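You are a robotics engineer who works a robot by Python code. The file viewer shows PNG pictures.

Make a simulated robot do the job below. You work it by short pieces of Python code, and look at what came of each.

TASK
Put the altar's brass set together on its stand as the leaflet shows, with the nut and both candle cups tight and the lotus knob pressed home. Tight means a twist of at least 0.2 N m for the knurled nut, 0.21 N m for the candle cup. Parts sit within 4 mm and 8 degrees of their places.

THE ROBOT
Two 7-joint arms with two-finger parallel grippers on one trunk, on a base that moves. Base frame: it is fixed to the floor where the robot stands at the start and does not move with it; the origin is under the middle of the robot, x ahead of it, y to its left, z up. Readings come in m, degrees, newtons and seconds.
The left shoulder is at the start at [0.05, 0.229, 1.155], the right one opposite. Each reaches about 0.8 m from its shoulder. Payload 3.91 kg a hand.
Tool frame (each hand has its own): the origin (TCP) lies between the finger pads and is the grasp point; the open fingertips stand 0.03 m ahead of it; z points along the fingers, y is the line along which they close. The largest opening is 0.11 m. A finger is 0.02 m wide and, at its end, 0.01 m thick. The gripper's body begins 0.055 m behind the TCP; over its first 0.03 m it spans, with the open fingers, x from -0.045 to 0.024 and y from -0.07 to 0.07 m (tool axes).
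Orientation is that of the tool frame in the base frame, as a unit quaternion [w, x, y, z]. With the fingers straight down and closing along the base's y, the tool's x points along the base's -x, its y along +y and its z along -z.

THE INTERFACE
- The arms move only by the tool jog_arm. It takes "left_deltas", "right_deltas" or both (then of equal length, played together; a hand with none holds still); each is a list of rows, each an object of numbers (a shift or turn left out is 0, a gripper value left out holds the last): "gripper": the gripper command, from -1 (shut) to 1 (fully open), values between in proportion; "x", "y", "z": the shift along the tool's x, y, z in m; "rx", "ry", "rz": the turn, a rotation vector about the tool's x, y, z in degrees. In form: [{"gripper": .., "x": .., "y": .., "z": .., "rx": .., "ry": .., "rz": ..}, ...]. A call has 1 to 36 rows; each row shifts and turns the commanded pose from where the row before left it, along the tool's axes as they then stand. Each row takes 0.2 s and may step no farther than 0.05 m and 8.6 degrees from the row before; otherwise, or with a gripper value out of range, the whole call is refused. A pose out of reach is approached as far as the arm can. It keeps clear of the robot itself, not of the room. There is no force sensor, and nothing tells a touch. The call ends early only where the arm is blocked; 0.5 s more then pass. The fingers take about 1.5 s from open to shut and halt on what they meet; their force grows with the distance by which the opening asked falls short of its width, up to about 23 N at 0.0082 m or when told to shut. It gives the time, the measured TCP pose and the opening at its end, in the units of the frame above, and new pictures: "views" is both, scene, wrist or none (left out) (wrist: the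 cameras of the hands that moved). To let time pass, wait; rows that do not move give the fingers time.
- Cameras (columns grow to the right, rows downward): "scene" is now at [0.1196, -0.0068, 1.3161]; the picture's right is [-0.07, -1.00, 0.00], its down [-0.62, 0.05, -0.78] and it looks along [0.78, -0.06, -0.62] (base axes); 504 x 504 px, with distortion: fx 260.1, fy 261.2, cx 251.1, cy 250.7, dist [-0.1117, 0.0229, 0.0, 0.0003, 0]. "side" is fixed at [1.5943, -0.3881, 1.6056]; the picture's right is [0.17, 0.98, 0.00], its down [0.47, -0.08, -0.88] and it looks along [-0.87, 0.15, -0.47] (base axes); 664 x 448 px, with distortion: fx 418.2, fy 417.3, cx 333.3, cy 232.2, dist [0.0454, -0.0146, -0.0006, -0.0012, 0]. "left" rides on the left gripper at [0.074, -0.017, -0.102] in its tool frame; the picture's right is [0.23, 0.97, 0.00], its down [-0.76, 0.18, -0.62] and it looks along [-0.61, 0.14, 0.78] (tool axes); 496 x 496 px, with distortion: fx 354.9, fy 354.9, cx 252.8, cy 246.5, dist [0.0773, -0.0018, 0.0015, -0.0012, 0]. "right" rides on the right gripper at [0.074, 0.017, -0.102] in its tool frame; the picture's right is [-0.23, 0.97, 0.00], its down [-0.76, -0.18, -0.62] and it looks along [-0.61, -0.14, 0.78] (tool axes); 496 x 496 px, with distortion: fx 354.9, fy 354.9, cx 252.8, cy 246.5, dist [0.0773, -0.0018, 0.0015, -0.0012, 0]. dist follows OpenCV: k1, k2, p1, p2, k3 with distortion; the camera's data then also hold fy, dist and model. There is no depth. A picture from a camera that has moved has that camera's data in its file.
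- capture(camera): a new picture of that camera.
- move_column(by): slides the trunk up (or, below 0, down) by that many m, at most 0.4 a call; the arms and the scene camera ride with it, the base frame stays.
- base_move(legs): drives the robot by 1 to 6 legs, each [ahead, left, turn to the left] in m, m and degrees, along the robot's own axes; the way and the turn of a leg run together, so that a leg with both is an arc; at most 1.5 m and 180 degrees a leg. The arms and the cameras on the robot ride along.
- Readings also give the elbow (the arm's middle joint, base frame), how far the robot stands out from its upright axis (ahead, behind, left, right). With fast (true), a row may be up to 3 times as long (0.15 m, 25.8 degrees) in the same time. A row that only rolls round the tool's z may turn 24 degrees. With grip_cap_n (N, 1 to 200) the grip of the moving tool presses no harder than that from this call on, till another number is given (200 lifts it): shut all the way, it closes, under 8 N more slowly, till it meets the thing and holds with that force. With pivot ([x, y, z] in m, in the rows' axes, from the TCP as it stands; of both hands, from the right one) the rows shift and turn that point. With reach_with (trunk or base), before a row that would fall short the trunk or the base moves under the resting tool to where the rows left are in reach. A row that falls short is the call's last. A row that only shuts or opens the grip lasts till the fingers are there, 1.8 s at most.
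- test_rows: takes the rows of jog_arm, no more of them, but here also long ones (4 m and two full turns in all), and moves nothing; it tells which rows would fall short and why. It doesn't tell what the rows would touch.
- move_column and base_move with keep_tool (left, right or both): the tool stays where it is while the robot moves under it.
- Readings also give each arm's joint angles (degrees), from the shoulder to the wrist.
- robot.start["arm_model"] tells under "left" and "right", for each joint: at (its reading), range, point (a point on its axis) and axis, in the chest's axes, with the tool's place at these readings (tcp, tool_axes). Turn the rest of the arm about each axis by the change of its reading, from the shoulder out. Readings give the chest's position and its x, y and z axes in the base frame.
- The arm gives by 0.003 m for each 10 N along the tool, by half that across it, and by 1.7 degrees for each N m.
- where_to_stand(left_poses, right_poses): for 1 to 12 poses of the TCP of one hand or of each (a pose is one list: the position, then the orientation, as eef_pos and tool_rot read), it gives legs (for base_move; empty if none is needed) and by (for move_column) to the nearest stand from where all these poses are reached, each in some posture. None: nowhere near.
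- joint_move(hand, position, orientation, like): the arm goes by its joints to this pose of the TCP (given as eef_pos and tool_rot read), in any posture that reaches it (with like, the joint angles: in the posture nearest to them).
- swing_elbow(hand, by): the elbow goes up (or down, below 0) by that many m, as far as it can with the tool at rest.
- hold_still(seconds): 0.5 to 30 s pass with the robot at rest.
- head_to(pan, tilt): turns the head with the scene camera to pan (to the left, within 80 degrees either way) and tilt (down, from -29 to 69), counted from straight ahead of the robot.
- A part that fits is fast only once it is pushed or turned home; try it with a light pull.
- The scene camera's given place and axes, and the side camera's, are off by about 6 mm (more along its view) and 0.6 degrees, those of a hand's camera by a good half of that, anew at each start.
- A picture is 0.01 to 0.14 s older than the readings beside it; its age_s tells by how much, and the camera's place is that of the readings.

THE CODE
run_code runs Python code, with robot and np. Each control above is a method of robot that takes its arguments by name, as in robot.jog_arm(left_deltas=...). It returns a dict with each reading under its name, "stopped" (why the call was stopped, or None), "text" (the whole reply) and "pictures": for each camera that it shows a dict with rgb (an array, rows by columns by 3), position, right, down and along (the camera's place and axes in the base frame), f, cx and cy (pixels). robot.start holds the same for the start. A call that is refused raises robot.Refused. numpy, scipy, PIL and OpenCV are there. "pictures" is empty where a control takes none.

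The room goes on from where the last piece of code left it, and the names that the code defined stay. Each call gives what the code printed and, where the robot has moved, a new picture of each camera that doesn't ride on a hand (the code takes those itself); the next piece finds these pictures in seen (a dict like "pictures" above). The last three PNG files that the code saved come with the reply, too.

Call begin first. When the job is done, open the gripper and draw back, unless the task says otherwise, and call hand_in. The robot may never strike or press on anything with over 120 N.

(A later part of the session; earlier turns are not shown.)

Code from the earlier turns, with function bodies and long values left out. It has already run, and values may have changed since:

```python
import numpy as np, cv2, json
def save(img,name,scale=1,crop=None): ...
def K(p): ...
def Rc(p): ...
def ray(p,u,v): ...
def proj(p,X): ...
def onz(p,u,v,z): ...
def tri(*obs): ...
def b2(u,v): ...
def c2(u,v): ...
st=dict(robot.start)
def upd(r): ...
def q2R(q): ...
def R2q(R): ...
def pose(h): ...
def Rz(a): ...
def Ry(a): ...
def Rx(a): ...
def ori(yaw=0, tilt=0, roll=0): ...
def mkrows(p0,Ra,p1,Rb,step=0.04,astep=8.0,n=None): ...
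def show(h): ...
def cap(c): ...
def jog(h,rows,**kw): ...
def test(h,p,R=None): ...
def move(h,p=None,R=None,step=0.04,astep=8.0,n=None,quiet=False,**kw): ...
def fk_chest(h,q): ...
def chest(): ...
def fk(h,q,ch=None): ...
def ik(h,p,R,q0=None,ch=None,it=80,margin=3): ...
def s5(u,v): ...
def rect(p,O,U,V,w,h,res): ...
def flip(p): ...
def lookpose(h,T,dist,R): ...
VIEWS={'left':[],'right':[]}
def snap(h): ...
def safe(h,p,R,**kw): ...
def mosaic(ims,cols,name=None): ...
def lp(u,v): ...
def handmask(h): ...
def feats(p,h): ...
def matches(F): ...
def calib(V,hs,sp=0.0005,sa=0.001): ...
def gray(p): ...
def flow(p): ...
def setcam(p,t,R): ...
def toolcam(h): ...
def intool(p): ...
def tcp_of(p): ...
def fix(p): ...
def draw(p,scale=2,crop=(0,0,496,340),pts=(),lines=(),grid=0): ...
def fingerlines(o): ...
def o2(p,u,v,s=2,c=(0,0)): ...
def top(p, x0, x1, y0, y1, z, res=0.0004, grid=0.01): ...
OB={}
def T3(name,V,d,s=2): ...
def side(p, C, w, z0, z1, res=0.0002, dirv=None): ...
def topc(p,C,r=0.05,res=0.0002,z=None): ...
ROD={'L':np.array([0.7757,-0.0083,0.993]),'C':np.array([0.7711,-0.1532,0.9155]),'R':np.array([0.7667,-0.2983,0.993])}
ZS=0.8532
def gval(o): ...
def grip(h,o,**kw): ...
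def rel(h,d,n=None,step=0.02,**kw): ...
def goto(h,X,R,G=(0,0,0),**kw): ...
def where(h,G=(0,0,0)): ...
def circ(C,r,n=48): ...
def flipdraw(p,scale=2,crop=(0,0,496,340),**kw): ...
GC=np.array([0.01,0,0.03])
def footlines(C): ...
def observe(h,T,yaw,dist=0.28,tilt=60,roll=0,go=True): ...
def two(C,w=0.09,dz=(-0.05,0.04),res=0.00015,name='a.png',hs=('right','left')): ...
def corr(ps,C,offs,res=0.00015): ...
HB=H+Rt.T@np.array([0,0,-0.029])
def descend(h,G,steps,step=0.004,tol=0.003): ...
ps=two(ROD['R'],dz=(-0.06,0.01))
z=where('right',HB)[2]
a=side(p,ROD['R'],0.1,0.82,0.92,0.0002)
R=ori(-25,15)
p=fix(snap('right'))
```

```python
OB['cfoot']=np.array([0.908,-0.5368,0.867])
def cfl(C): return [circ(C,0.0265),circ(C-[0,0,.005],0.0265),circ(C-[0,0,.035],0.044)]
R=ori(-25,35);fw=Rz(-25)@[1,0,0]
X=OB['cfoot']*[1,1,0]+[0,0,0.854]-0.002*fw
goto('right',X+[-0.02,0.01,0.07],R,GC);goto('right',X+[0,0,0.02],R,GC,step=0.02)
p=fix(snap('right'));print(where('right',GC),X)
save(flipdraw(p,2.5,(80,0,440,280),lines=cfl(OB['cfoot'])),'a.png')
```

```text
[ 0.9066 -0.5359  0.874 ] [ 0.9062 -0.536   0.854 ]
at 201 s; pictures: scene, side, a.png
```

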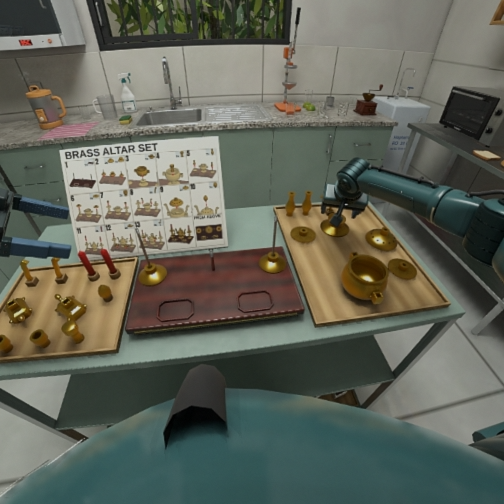

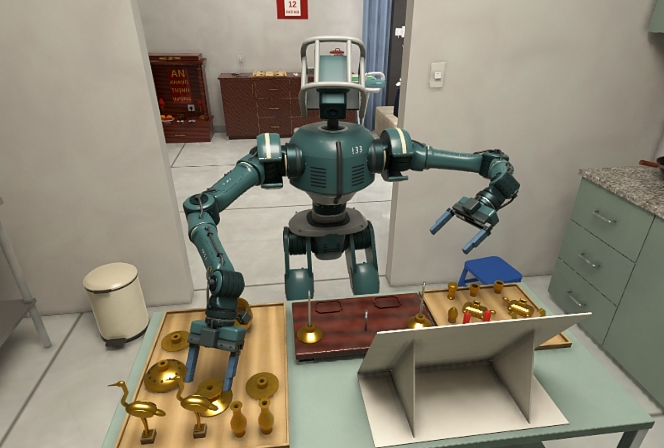

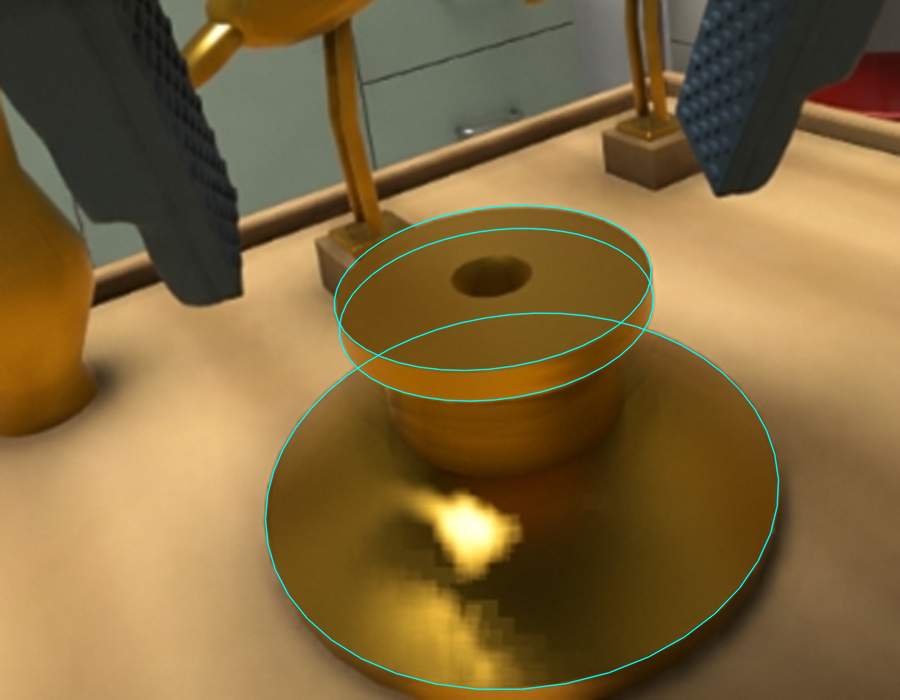

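```python
goto('right',X,R,GC,step=0.01)
grip('right',0)
p=fix(snap('right'));t,Rt=p['T']
H=Rt.T@(OB['cfoot']-t);H[1]=0;print('top in tool',H, where('right',GC))
HB=H+Rt.T@np.array([0,0,-0.0385])
rel('right',[0,0,0.03],step=0.01)
rel('right',[-0.05,0.03,0.05],step=0.02)
goto('right',[0.82,-0.47,1.03],R,HB)
Rp=ori(20,35)
goto('right',ROD['C']+[-0.02,0,0.115],Rp,HB)
goto('right',ROD['C']+[0,0,0.03],Rp,HB)
goto('right',ROD['C']+[0,0,0.007],Rp,HB)
move('left',[0.63,0.04,1.06],ori(-55,52),quiet=True)
observe('left',ROD['C'],-55,0.33,52)
ps=two(ROD['C'],w=0.105,dz=(-0.05,0.055));print(where('right',HB),st['right_opening'])
```

```text
right opening 0.0517
top in tool [0.0013 0.     0.0206] [ 0.9063 -0.5366  0.8539]
right at [ 0.7579 -0.158   0.9797] err mm [-3.1 -1.   1.1] deg [ 0.2  0.1 -0.1] open 0.0517 J [87.1, 22.7, -90.2, 97.5, 57.2, -69.5, 60.7]
left at [0.6316 0.0405 1.0571] err mm [ 1.6  0.5 -2.9] deg [ 0.1 -0.1  0.1] open 0.1098 J [75.9, 79.5, -70.5, 130.3, 96.8, -44.1, -6.7]
obs tcp [ 0.6472 -0.0027  0.9836] cam [0.561  0.0907 0.9881]
left at [ 0.6459 -0.0041  0.9885] err mm [-1.3 -1.4  4.9] deg [ 0.1 -0.1 -0.1] open 0.1098 J [68.0, 69.8, -76.2, 128.5, 76.1, -37.3, 4.6]
right picture right = [ 0.2147 -0.9767] centre col 350
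left picture right = [-0.7476 -0.6641] centre col 1050
[ 0.7676 -0.1537  0.9233] 0.0517
at 214 s; pictures: scene, side, a.png
```

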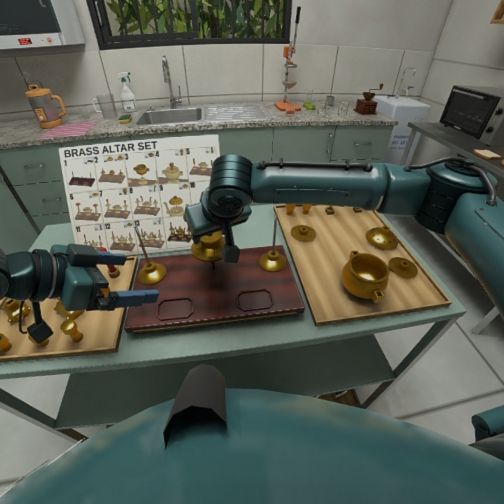

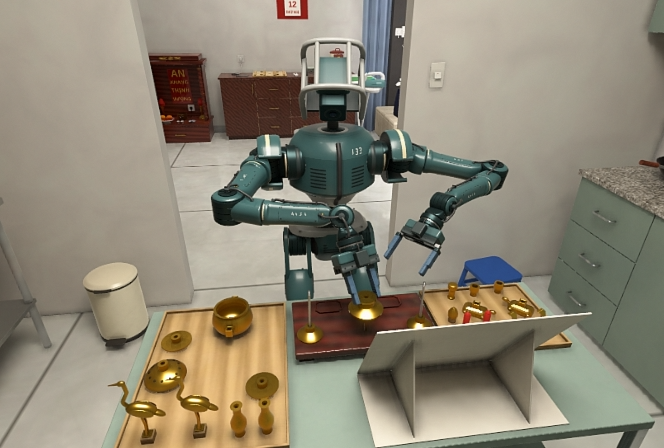

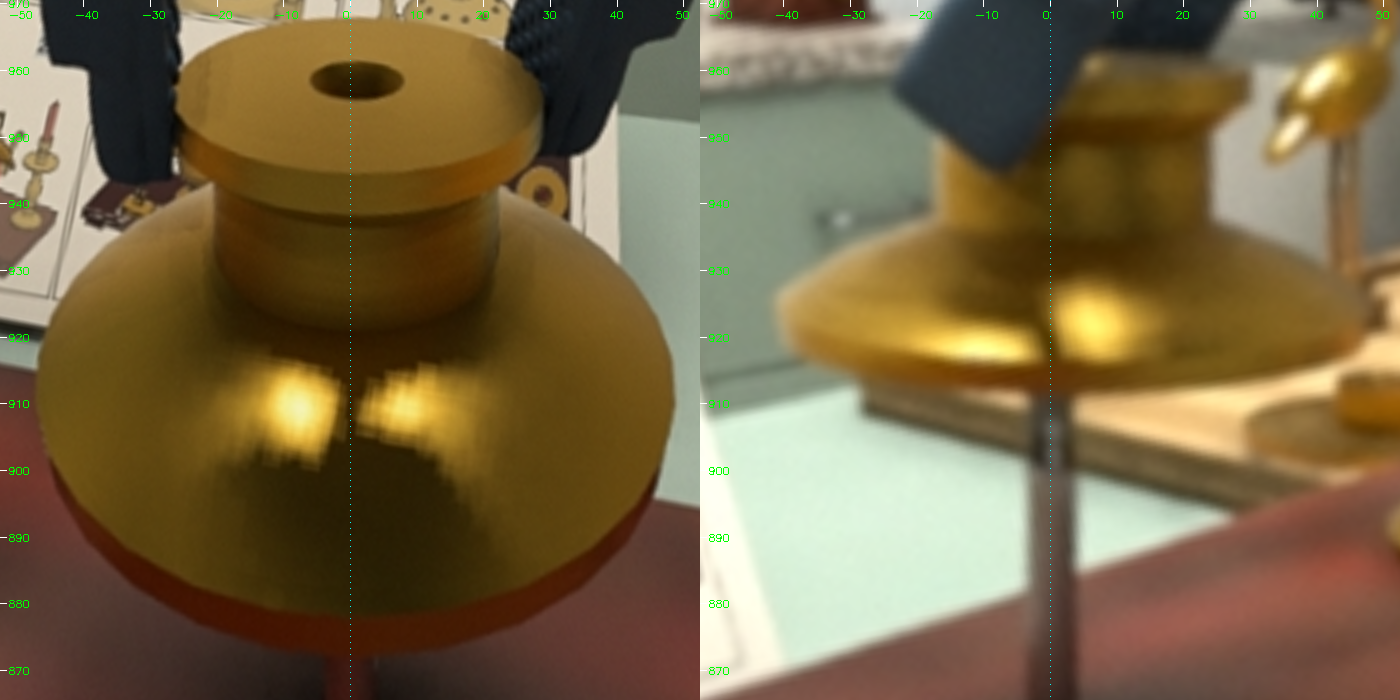

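```python
rel('right',corr(ps,ROD['C'],[4.5,24.5]))
ps=two(ROD['C'],w=0.105,dz=(-0.055,0.03));print(where('right',HB))
```

```text
correction mm [3.5989 1.4821]
right picture right = [ 0.2051 -0.9787] centre col 350
left picture right = [-0.7482 -0.6635] centre col 1050
[ 0.7728 -0.1519  0.9217]
at 214 s; pictures: scene, side, a.png
```

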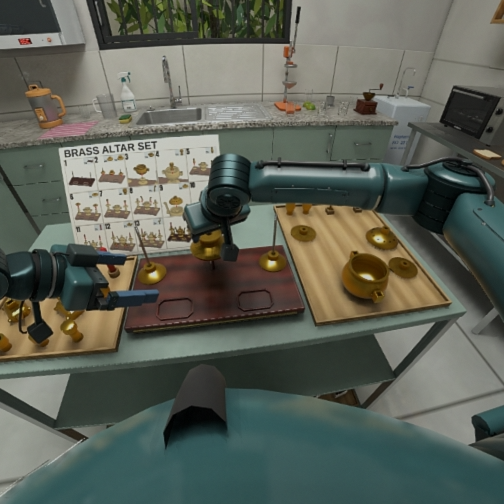

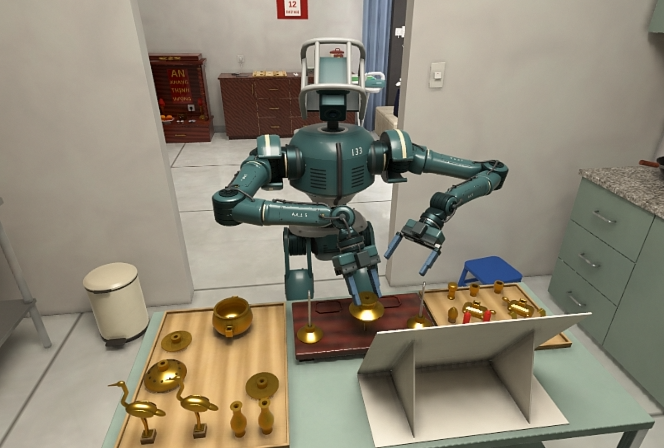

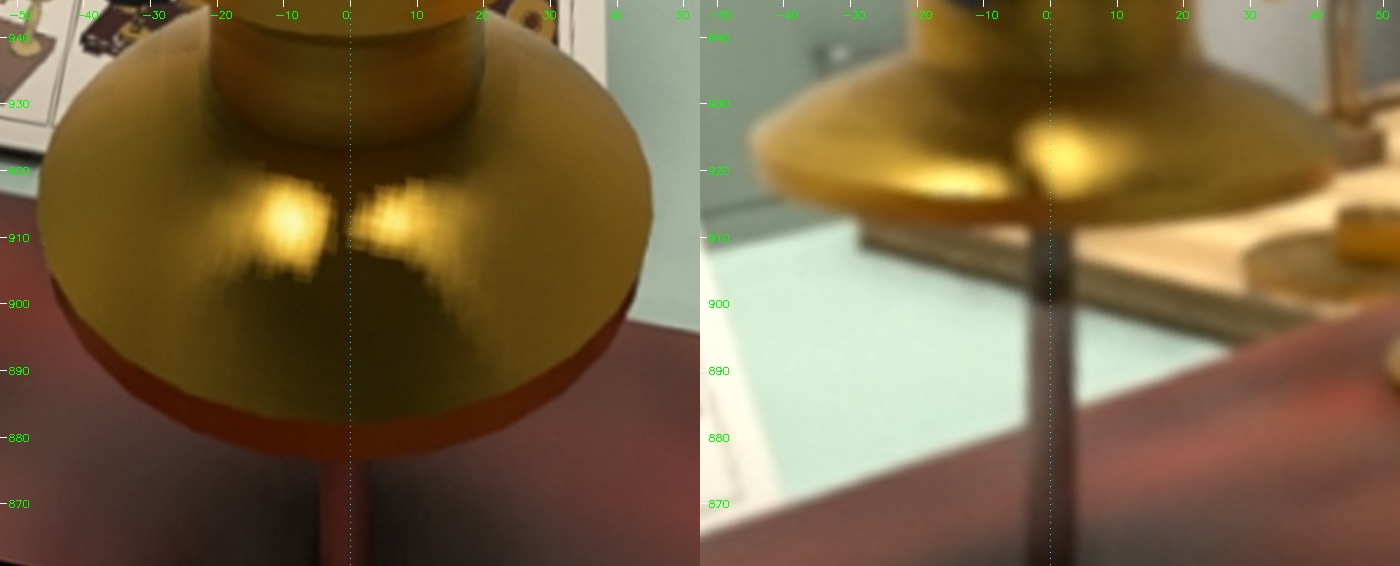

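```python
z=where('right',HB)[2]
ok=descend('right',HB,[0.012,0.008,0.025,z-0.045-ZS+0.0003],step=0.004)
ps=two(ROD['C'],w=0.105,dz=(-0.08,0.01),res=0.0002)
```

```text
down 12.0 [ 0.7726 -0.1516  0.9087] lag mm -1.0
down 20.0 [ 0.7713 -0.151   0.9009] lag mm -0.8
down 45.0 [ 0.7702 -0.1518  0.8769] lag mm 0.3
down 68.8 [ 0.7715 -0.1526  0.855 ] lag mm 2.1
right picture right = [ 0.2075 -0.9782] centre col 262
left picture right = [-0.7472 -0.6647] centre col 787
at 219 s; pictures: scene, side, a.png
```

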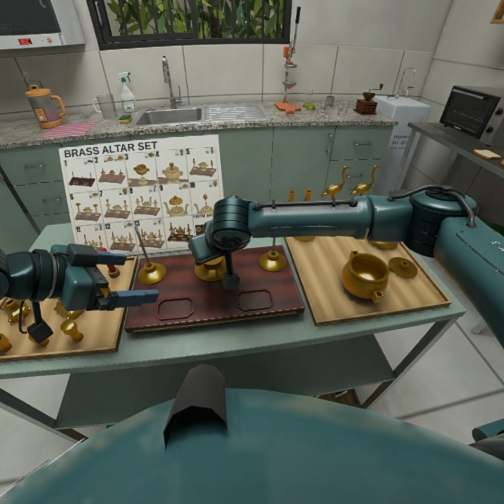

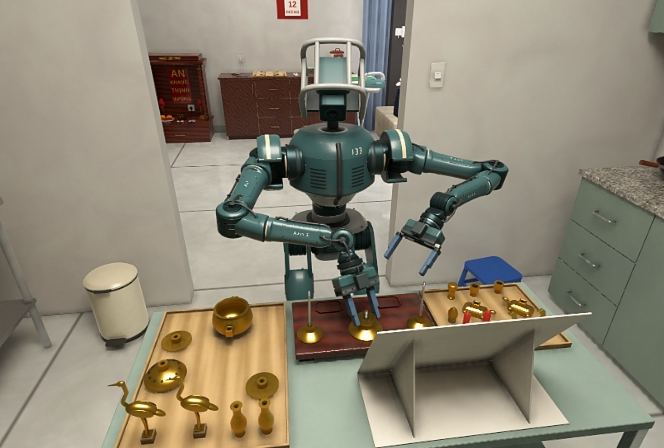

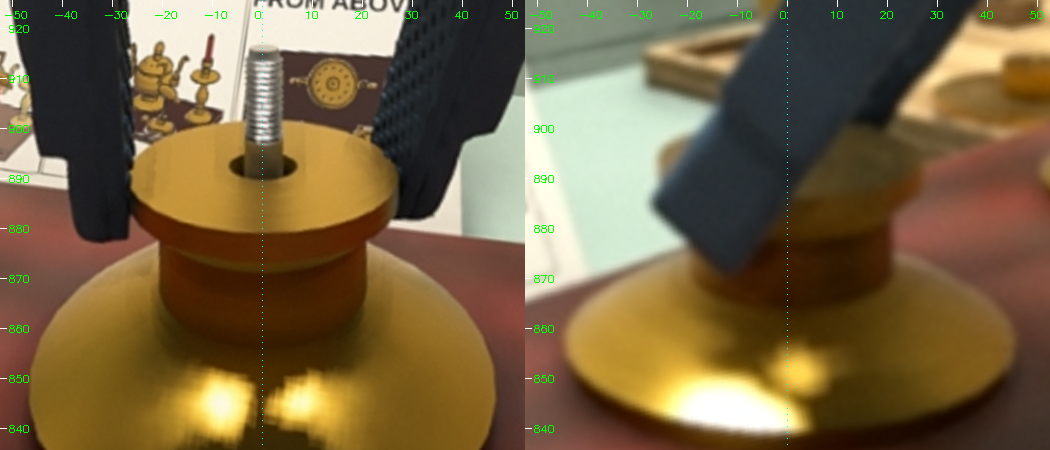

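```python
grip('right',0.08)
rel('right',[0,0,0.05],step=0.02);rel('right',[-0.05,0,0.13],step=0.04)
move('left',[0.60,0.12,1.08],ori(-45,45),quiet=True)
grip('right',0.11)
BC=np.array([0.6705,-0.4988,0.892])
move('right',[0.66,-0.36,1.08],ori(-30,35),quiet=True)
observe('right',BC-[0,0,0.02],-55,0.27,48)
p0=fix(snap('right'));a=side(p0,BC,0.16,0.80,0.93,0.0002)
V=[]
move('right',[0.64,-0.44,1.05],ori(-50,10),quiet=True)
for yaw in(-90,-5):
    R=ori(yaw,0);p=lookpose('right',BC-[0,0,0.01],0.26,R);print(p)
    if safe('right',p,R): V.append(fix(snap('right')))
save(a,'a.png');_=mosaic([topc(p,BC,0.08,0.0002,z=0.892) for p in V],2,'b.png')
```

```text
right opening 0.0797
right opening 0.1099
obs tcp [ 0.6024 -0.3853  0.9362] cam [ 0.5445 -0.2729  0.9495]
right at [ 0.6017 -0.3872  0.9337] err mm [-0.7 -1.9 -2.5] deg [ 0.1 -0.1  0. ] open 0.1099 J [97.3, 36.3, -118.1, 130.4, 55.1, -110.3, 150.1]
[ 0.6788 -0.4625  1.0141]
right at [ 0.6817 -0.4615  1.013 ] err mm [ 2.9  1.  -1.1] deg [-0.   0.5 -0.2] open 0.1099 J [105.9, 58.5, -102.4, 98.2, 98.6, -90.5, 129.0]
[ 0.635  -0.4873  1.0141]
at 234 s; pictures: scene, side, a.png, b.png
```

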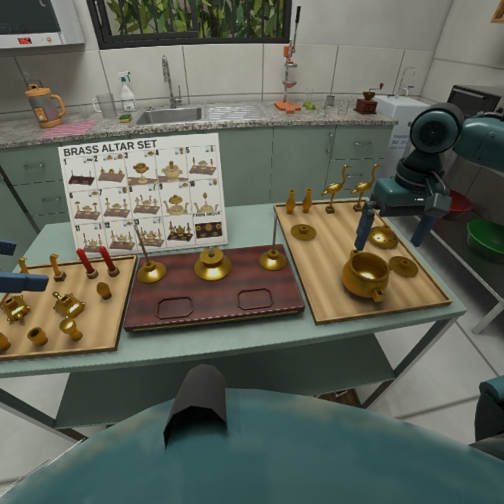

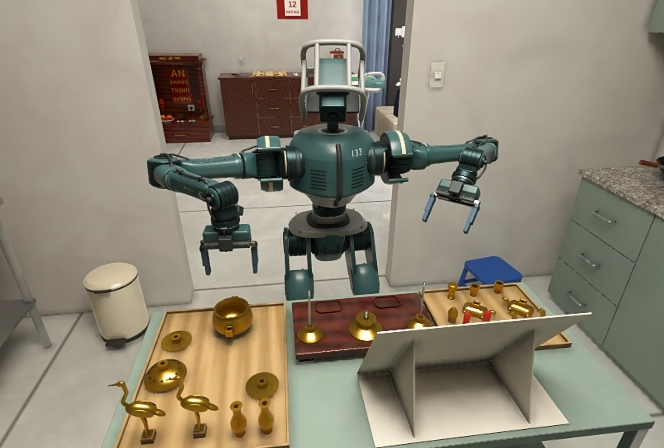

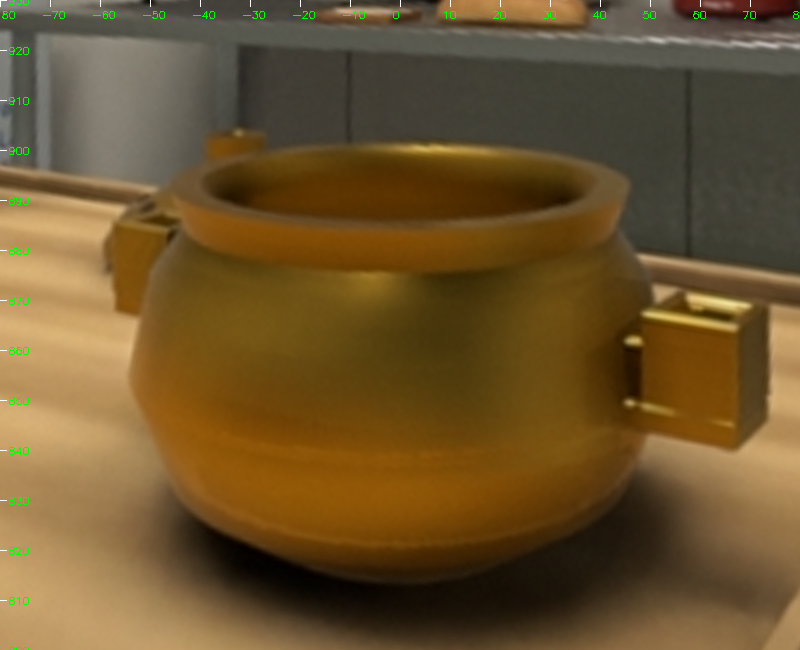

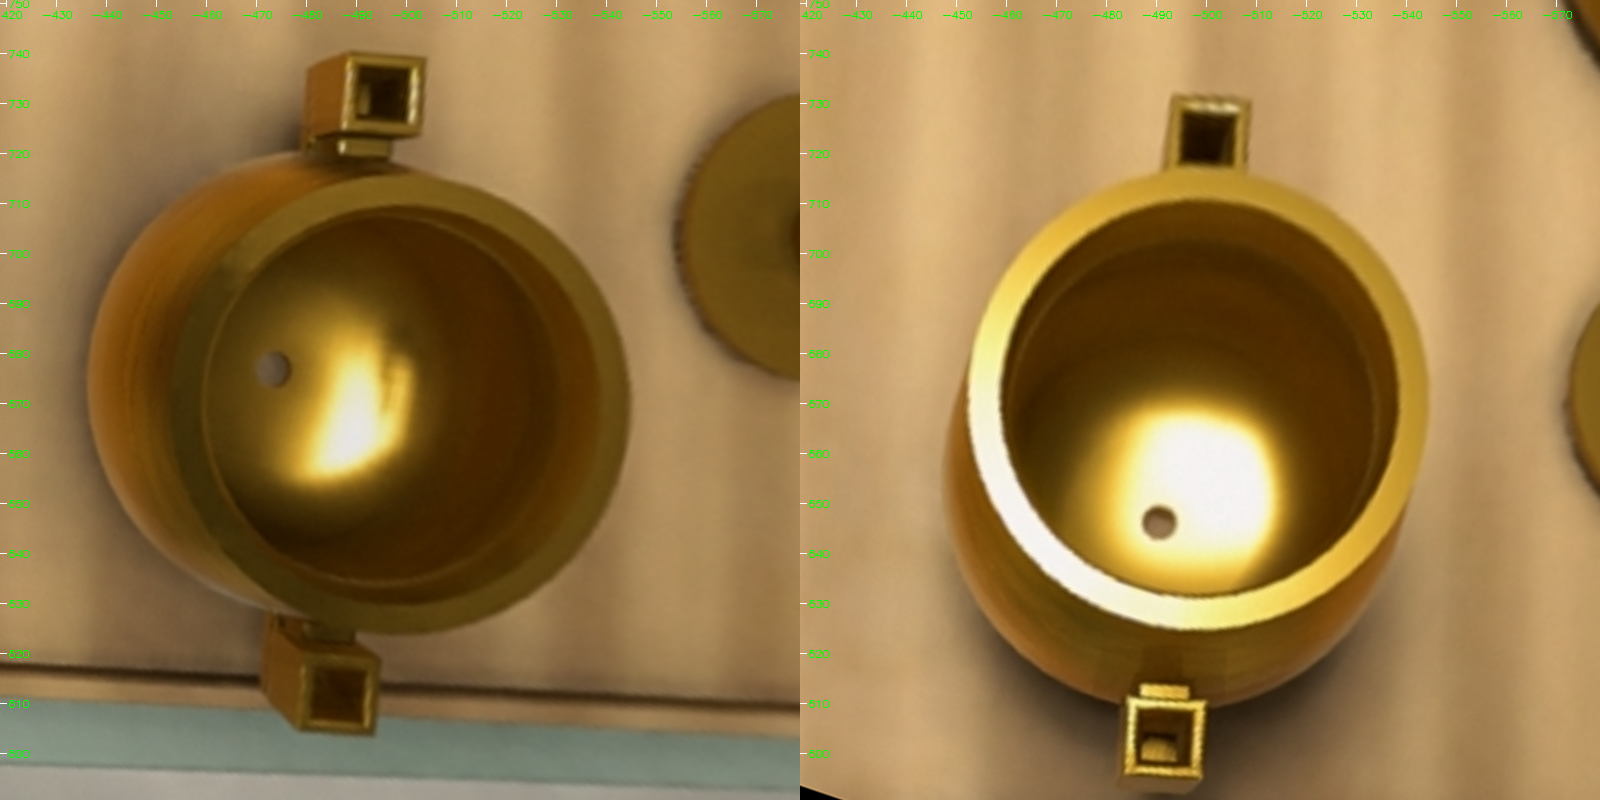

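```python
BC=np.array([0.6702,-0.4986,0.893]);R=ori(-4.3,0);GT=np.array([0,0,0.03])
goto('right',BC+[0,0,0.03],R,GT);goto('right',BC+[0,0,0.005],R,GT,step=0.01);print(where('right',GT))
goto('right',BC+[0,0,-0.009],R,GT,step=0.005);print(where('right',GT))
grip('right',0)
p=fix(snap('right'));t,Rt=p['T'];H=Rt.T@(BC-t);print(H)
def bl(C):return [circ(C,0.046),circ(C,0.0398),circ(C-[0,0,0.0615],0.0047)]
a=flipdraw(p,2,(40,0,440,330),lines=bl(BC))
rel('right',[0,0,0.02],step=0.005)
p=fix(snap('right'));t,Rt=p['T']
b=flipdraw(p,2,(40,0,440,330),lines=bl(t+Rt@H));_=mosaic([a,b],2,'a.png');print(st['right_opening'],where('right',GT))
```

```text
right at [ 0.6722 -0.4965  0.955 ] err mm [2.  2.1 2. ] deg [ 0.   0.5 -0.1] open 0.1099 J [99.4, 64.1, -103.2, 99.4, 93.4, -85.0, 38.9]
[ 0.6691 -0.4995  0.8986]
[ 0.6702 -0.4988  0.8826]
right opening 0.0914
[0.0012 0.001  0.0204]
0.0914 [ 0.6717 -0.498   0.9012]
at 239 s; pictures: scene, side, a.png
```

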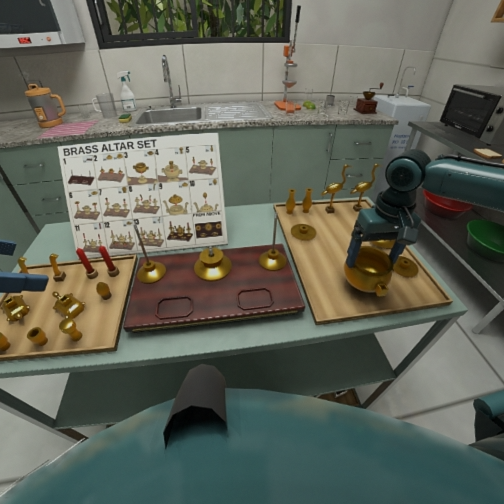

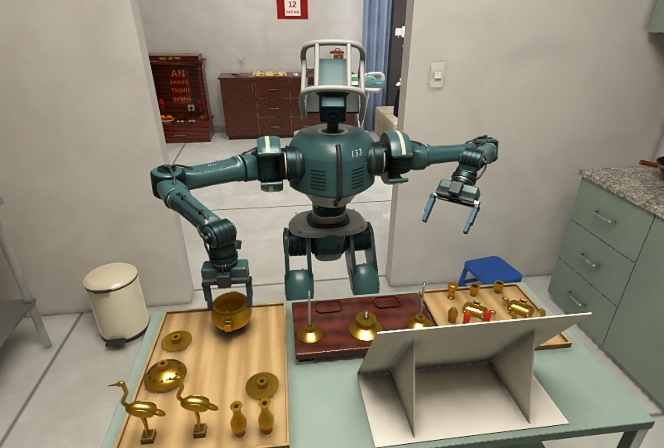

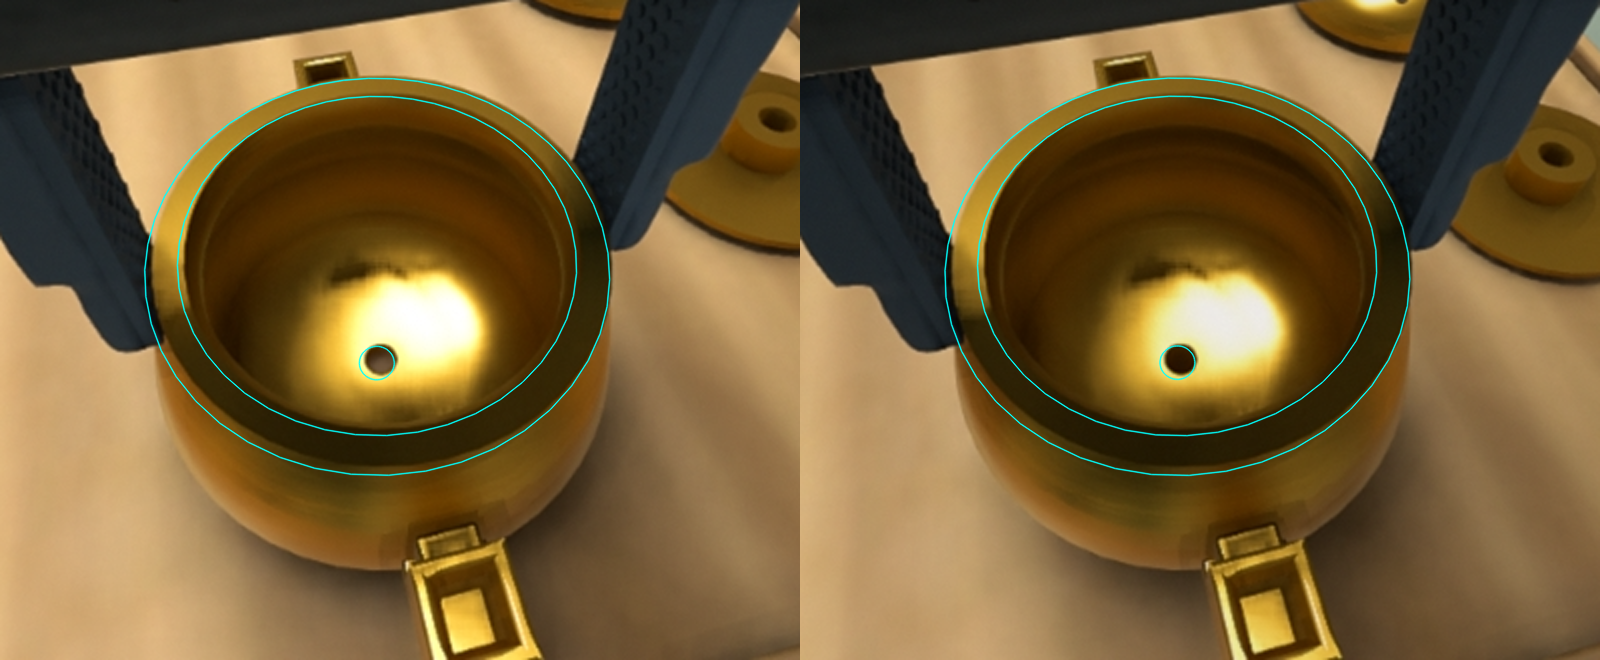

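```python
def unflip(p,u,v,scale,crop):
    W=(crop[2]-crop[0])*scale;Hh=(crop[3]-crop[1])*scale
    return o2(p,W-1-u,Hh-1-v,scale,crop[:2])
hole=onz(*unflip(intool(p),380,360,2,(40,0,440,330)),0.0825);print('hole in tool',hole)
HB=np.array([hole[0],hole[1],0.085])
goto('right',[0.665,-0.49,0.94],R,HB,step=0.02)
goto('right',[0.64,-0.30,0.94],ori(30,0),HB,step=0.025,astep=5)
Rp=ori(88.2,0)
goto('right',[0.66,-0.16,0.94],Rp,HB,step=0.025,astep=5)
goto('right',ROD['C']+[0,0,0.025],Rp,HB,step=0.02)
goto('right',ROD['C']+[0,0,0.007],Rp,HB,step=0.01)
observe('left',ROD['C'],-40,0.31,55)
ps=two(ROD['C'],w=0.14,dz=(-0.05,0.09),res=0.0002,hs=('left',));print(where('right',HB),st['right_opening'])
p=fix(snap('right'));save(flipdraw(p,2,(40,0,440,330),pts=[ROD['C']]),'b.png')
```

```text
hole in tool [ 0.0009 -0.0001  0.0825]
right at [ 0.6425 -0.2969  1.0249] err mm [ 1.8  2.6 -0.1] deg [-0.3  0.3  0.3] open 0.0914 J [105.5, 40.4, -97.1, 107.8, 102.4, -89.5, 36.4]
right at [ 0.6611 -0.1616  1.0222] err mm [ 1.1 -2.5 -2.8] deg [ 0.3 -0.  -0.1] open 0.0914 J [100.9, 16.2, -92.7, 91.2, 100.6, -89.9, -13.3]
obs tcp [ 0.6262 -0.0489  0.9699] cam [0.5188 0.0191 0.9678]
left picture right = [-0.5532 -0.833 ] centre col 350
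[ 0.7715 -0.1538  0.924 ] 0.0914
at 250 s; pictures: scene, side, a.png, b.png
```

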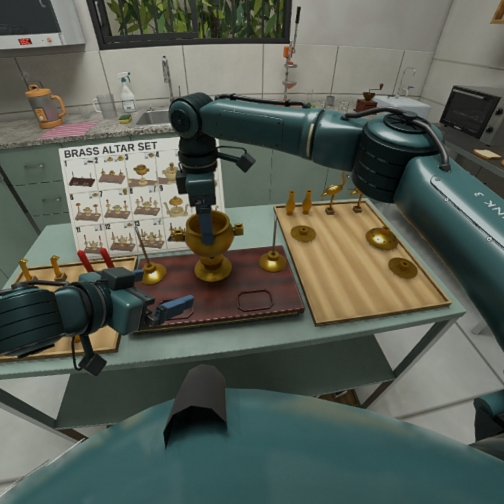

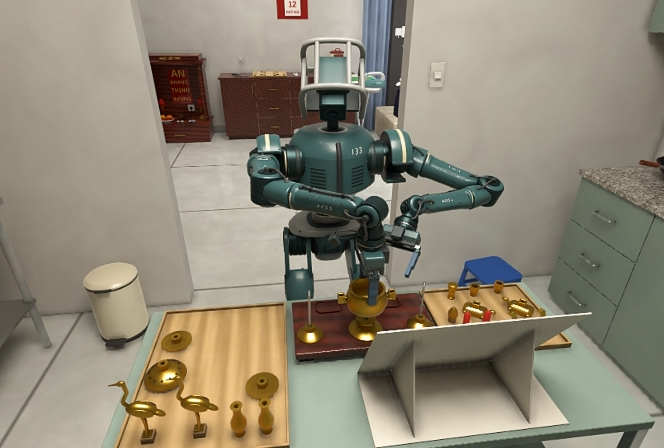

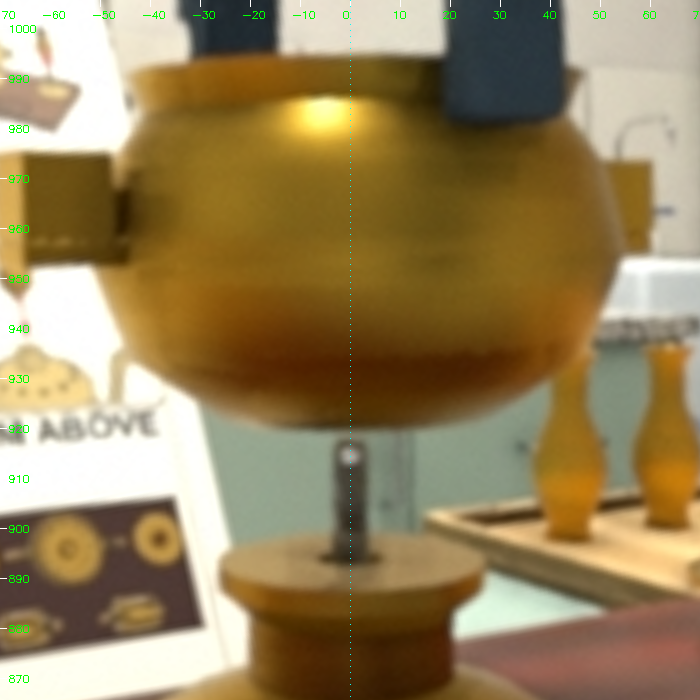

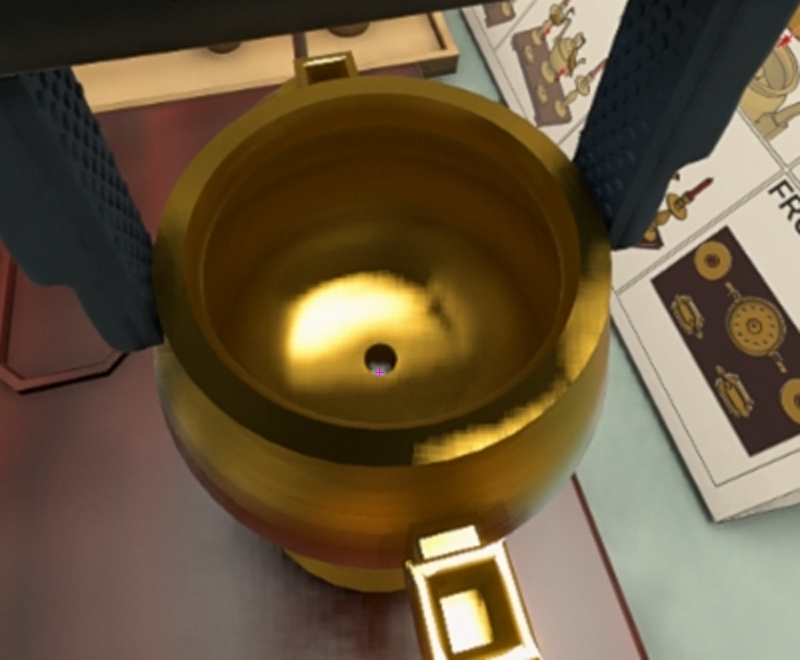

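```python
rel('right',[0,0.0015,-0.002])
ps=two(ROD['C'],w=0.14,dz=(-0.03,0.09),res=0.0002,hs=('left',));print(where('right',HB))
p=fix(snap('right'));t,Rt=p['T'];hw=t+Rt@hole;print(hw)
save(top(p,ROD['C'][0]-0.012,ROD['C'][0]+0.012,ROD['C'][1]-0.012,ROD['C'][1]+0.012,0.9155,0.00005,0.002),'b.png')
print('hole seen on the tip plane',onz(p,*proj(p,hw),0.9155),'cam',p['position'])
```

```text
left picture right = [-0.5546 -0.8321] centre col 350
[ 0.7702 -0.1517  0.9231]
[ 0.7703 -0.1515  0.9252]
hole seen on the tip plane [ 0.7714 -0.1475  0.9155] cam [ 0.7489 -0.2278  1.1094]
at 250 s; pictures: scene, side, a.png, b.png
```

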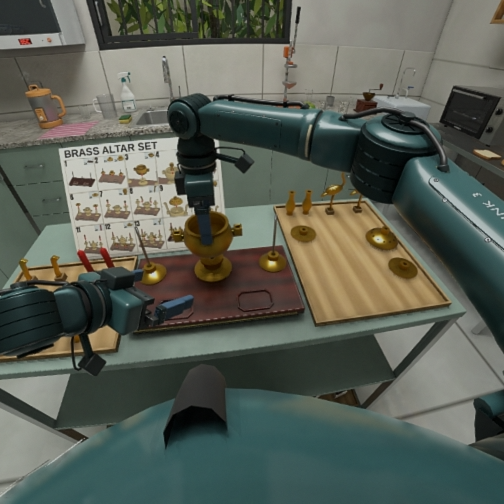

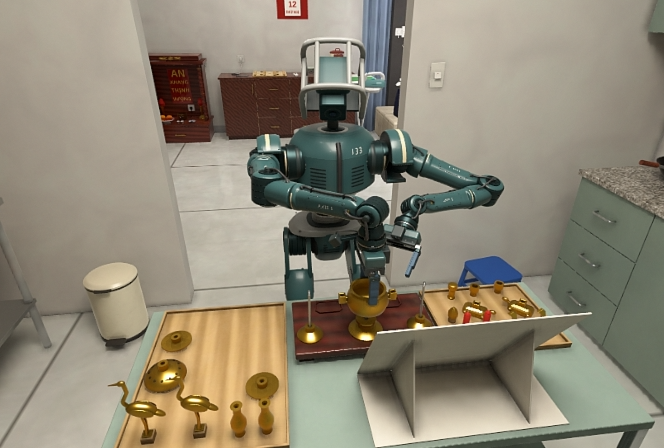

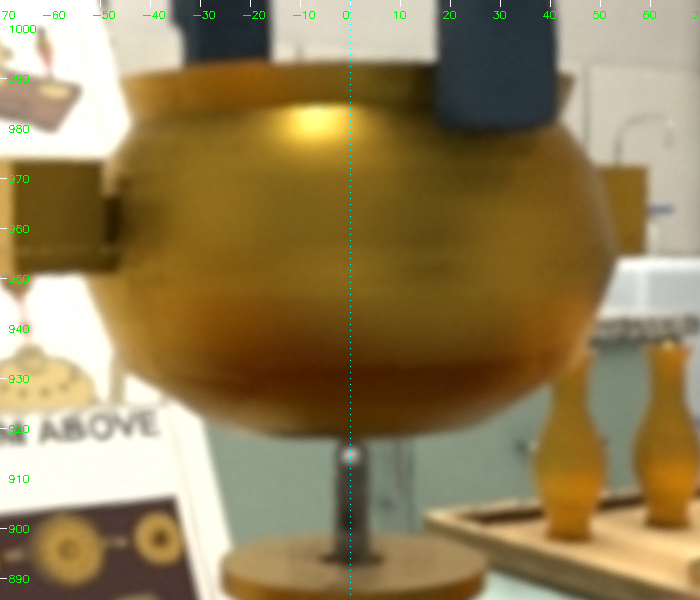

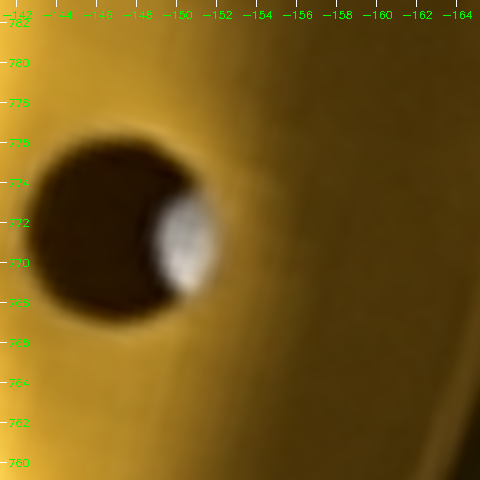

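```python
rel('right',[0.0004,-0.0003,0])
z=where('right',HB)[2]
ok=descend('right',HB,[0.009,0.005,0.008,z-0.022-0.892+0.0005],step=0.003)
ps=two(ROD['C'],w=0.14,dz=(-0.06,0.06),res=0.00025,hs=('left',));print(where('right',HB))
p=fix(snap('right'));save(flipdraw(p,1.5,(40,0,440,330)),'b.png')
```

```text
down 9.0 [ 0.7702 -0.1542  0.9117] lag mm -0.7
down 14.0 [ 0.7703 -0.1538  0.9082] lag mm 0.8
down 22.0 [ 0.7695 -0.152   0.899 ] lag mm -0.4
down 29.9 [ 0.7714 -0.1536  0.8944] lag mm 2.9
left picture right = [-0.5536 -0.8328] centre col 280
[ 0.7714 -0.1536  0.8944]
at 254 s; pictures: scene, side, a.png, b.png
```

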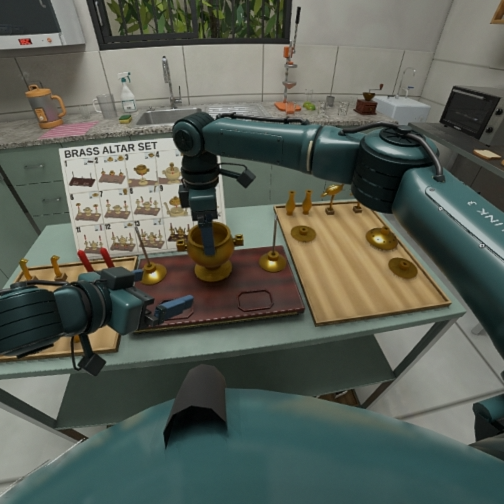

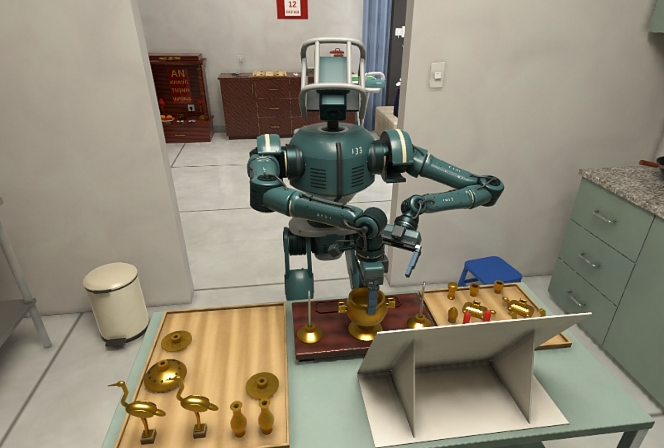

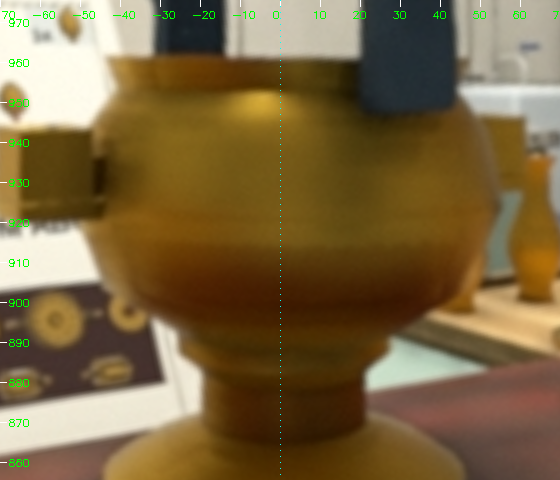

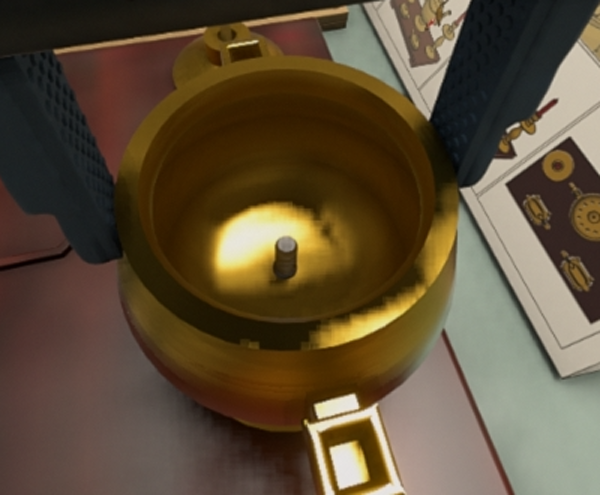

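```python
grip('right',0.11)
rel('right',[0,0,0.04],step=0.01)
BOWL=np.array([0.7711,-0.1532,0.957])
R=ori(88,0);move('right',[0.765,-0.165,1.09],R,quiet=True)
p=fix(snap('right'));save(top(p,0.71,0.83,-0.25,-0.06,0.942,0.0002),'a.png')
move('right',[0.66,-0.40,1.09],ori(20,15),quiet=True)
LV0=[fix(p) for p in VIEWS['left'][:6]]
def om(i,u,v): return o2(LV0[i],u-744*(i%2),v-510*(i//2),1.5)
for n,d in dict(cup1=[(0,411,55),(1,968,124),(3,1301,652),(4,562,1312),(5,1143,1166)],cup2=[(0,580,96),(2,165,636),(3,1355,777),(4,515,1410),(5,1305,1200)],nut=[(1,868,221),(2,214,893),(4,634,1197),(5,979,1150)],
   tur1=[(0,308,212),(1,1029,285),(2,337,848),(3,1126,688),(4,451,1226),(5,1052,1266)],tur2=[(0,530,288),(1,1241,163),(2,365,611),(3,1216,872),(4,374,1411),(5,1254,1322)],
   wick1=[(1,1040,478),(2,483,1005),(3,803,692),(5,906,1400)],wick2=[(0,223,407),(1,1097,467),(2,500,947),(4,241,1162),(5,990,1413)]).items():
    X,e=tri(*[om(*a) for a in d]);OB[n]=X;print(n,X,e)
```

```text
right opening 0.1096
right at [ 0.6568 -0.3995  1.0934] err mm [-3.2  0.5  3.4] deg [-0.1  0.2 -0.3] open 0.1096 J [109.7, 60.9, -90.6, 113.3, 97.3, -88.9, 33.3]
cup1 [0.642  0.2178 0.8591] [0.0009, 0.0005, 0.0018, 0.0009, 0.0015]
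cup2 [0.6402 0.2978 0.8582] [0.0003, 0.0012, 0.0011, 0.001, 0.0017]
nut [0.644  0.1471 0.871 ] [0.0012, 0.0024, 0.001, 0.0021]
tur1 [0.7219 0.183  0.8623] [0.0018, 0.0006, 0.0005, 0.001, 0.0018, 0.0017]
tur2 [0.7353 0.315  0.8628] [0.0006, 0.0003, 0.0018, 0.0015, 0.0005, 0.0016]
wick1 [0.8194 0.1052 0.9155] [0.0111, 0.0016, 0.0036, 0.0068]
wick2 [0.8202 0.157  0.9184] [0.0033, 0.0006, 0.0011, 0.0019, 0.0029]
at 260 s; pictures: scene, side, a.png
```

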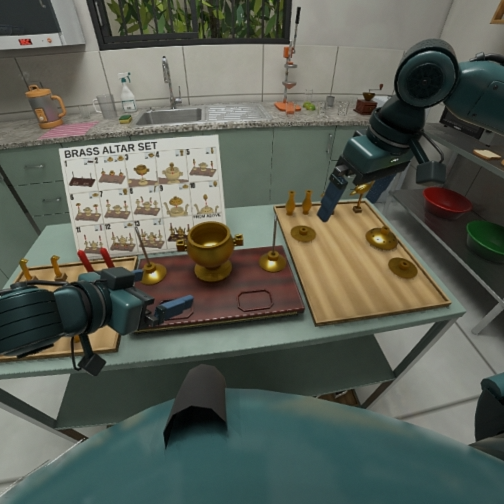

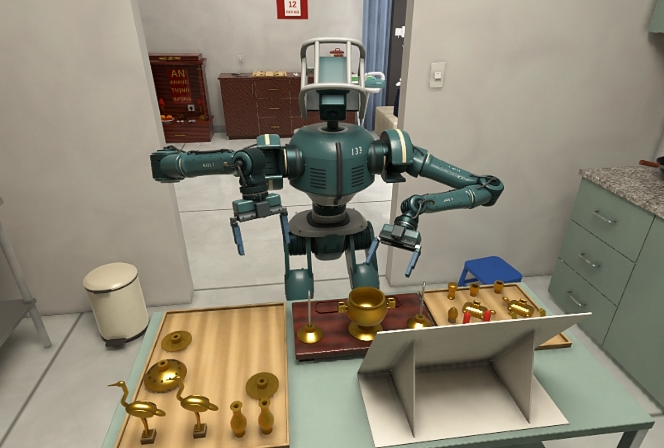

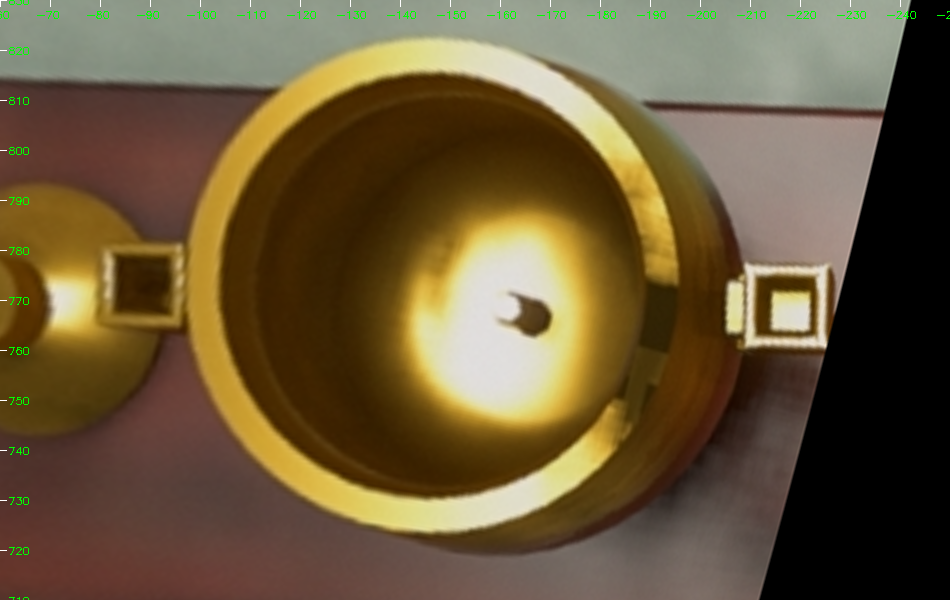

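```python
move('left',[0.60,0.05,1.05],ori(-45,45),quiet=True)
move('left',[0.58,0.27,1.03],ori(-45,45),quiet=True)
observe('left',[0.643,0.17,0.85],-48,0.25,48)
p=fix(snap('left'));NS=p
a=mosaic([side(p,OB[n],0.05,0.815,0.895,0.000125) for n in('nut','cup1')],2)
move('left',[0.60,0.22,1.0],ori(-30,10),quiet=True)
V=[]
for yaw in(-60,40):
    R=ori(yaw,0);q=lookpose('left',OB['nut'],0.22,R);print(q)
    if safe('left',q,R): V.append(fix(snap('left')))
save(a,'a.png');_=mosaic([topc(p,OB['nut'],0.03,0.000125,z=0.876) for p in V],2,'b.png')
```

```text
left at [0.5992 0.0481 1.0523] err mm [-0.8 -1.9  2.3] deg [-0.4 -0.2 -0.2] open 0.1098 J [76.0, 82.0, -68.2, 139.3, 83.9, -52.4, 15.3]
left at [0.5808 0.2724 1.0328] err mm [0.8 2.4 2.8] deg [ 0.   0.2 -0.4] open 0.1098 J [79.0, 108.8, -80.3, 114.6, 125.8, -55.0, -50.3]
obs tcp [0.562  0.249  0.9085] cam [0.4655 0.3307 0.9218]
left at [0.5964 0.2207 0.9979] err mm [-3.6  0.7 -2.1] deg [ 0.1  0.  -0. ] open 0.1098 J [73.1, 85.1, -67.0, 119.1, 91.1, -86.1, 3.9]
[0.6305 0.1617 0.9671]
left at [0.6335 0.1598 0.9658] err mm [ 3.  -1.9 -1.3] deg [-0.   0.4 -0.3] open 0.1098 J [73.0, 65.6, -70.0, 111.2, 85.4, -96.8, -16.0]
[0.632  0.1313 0.9671]
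at 271 s; pictures: scene, side, a.png, b.png
```

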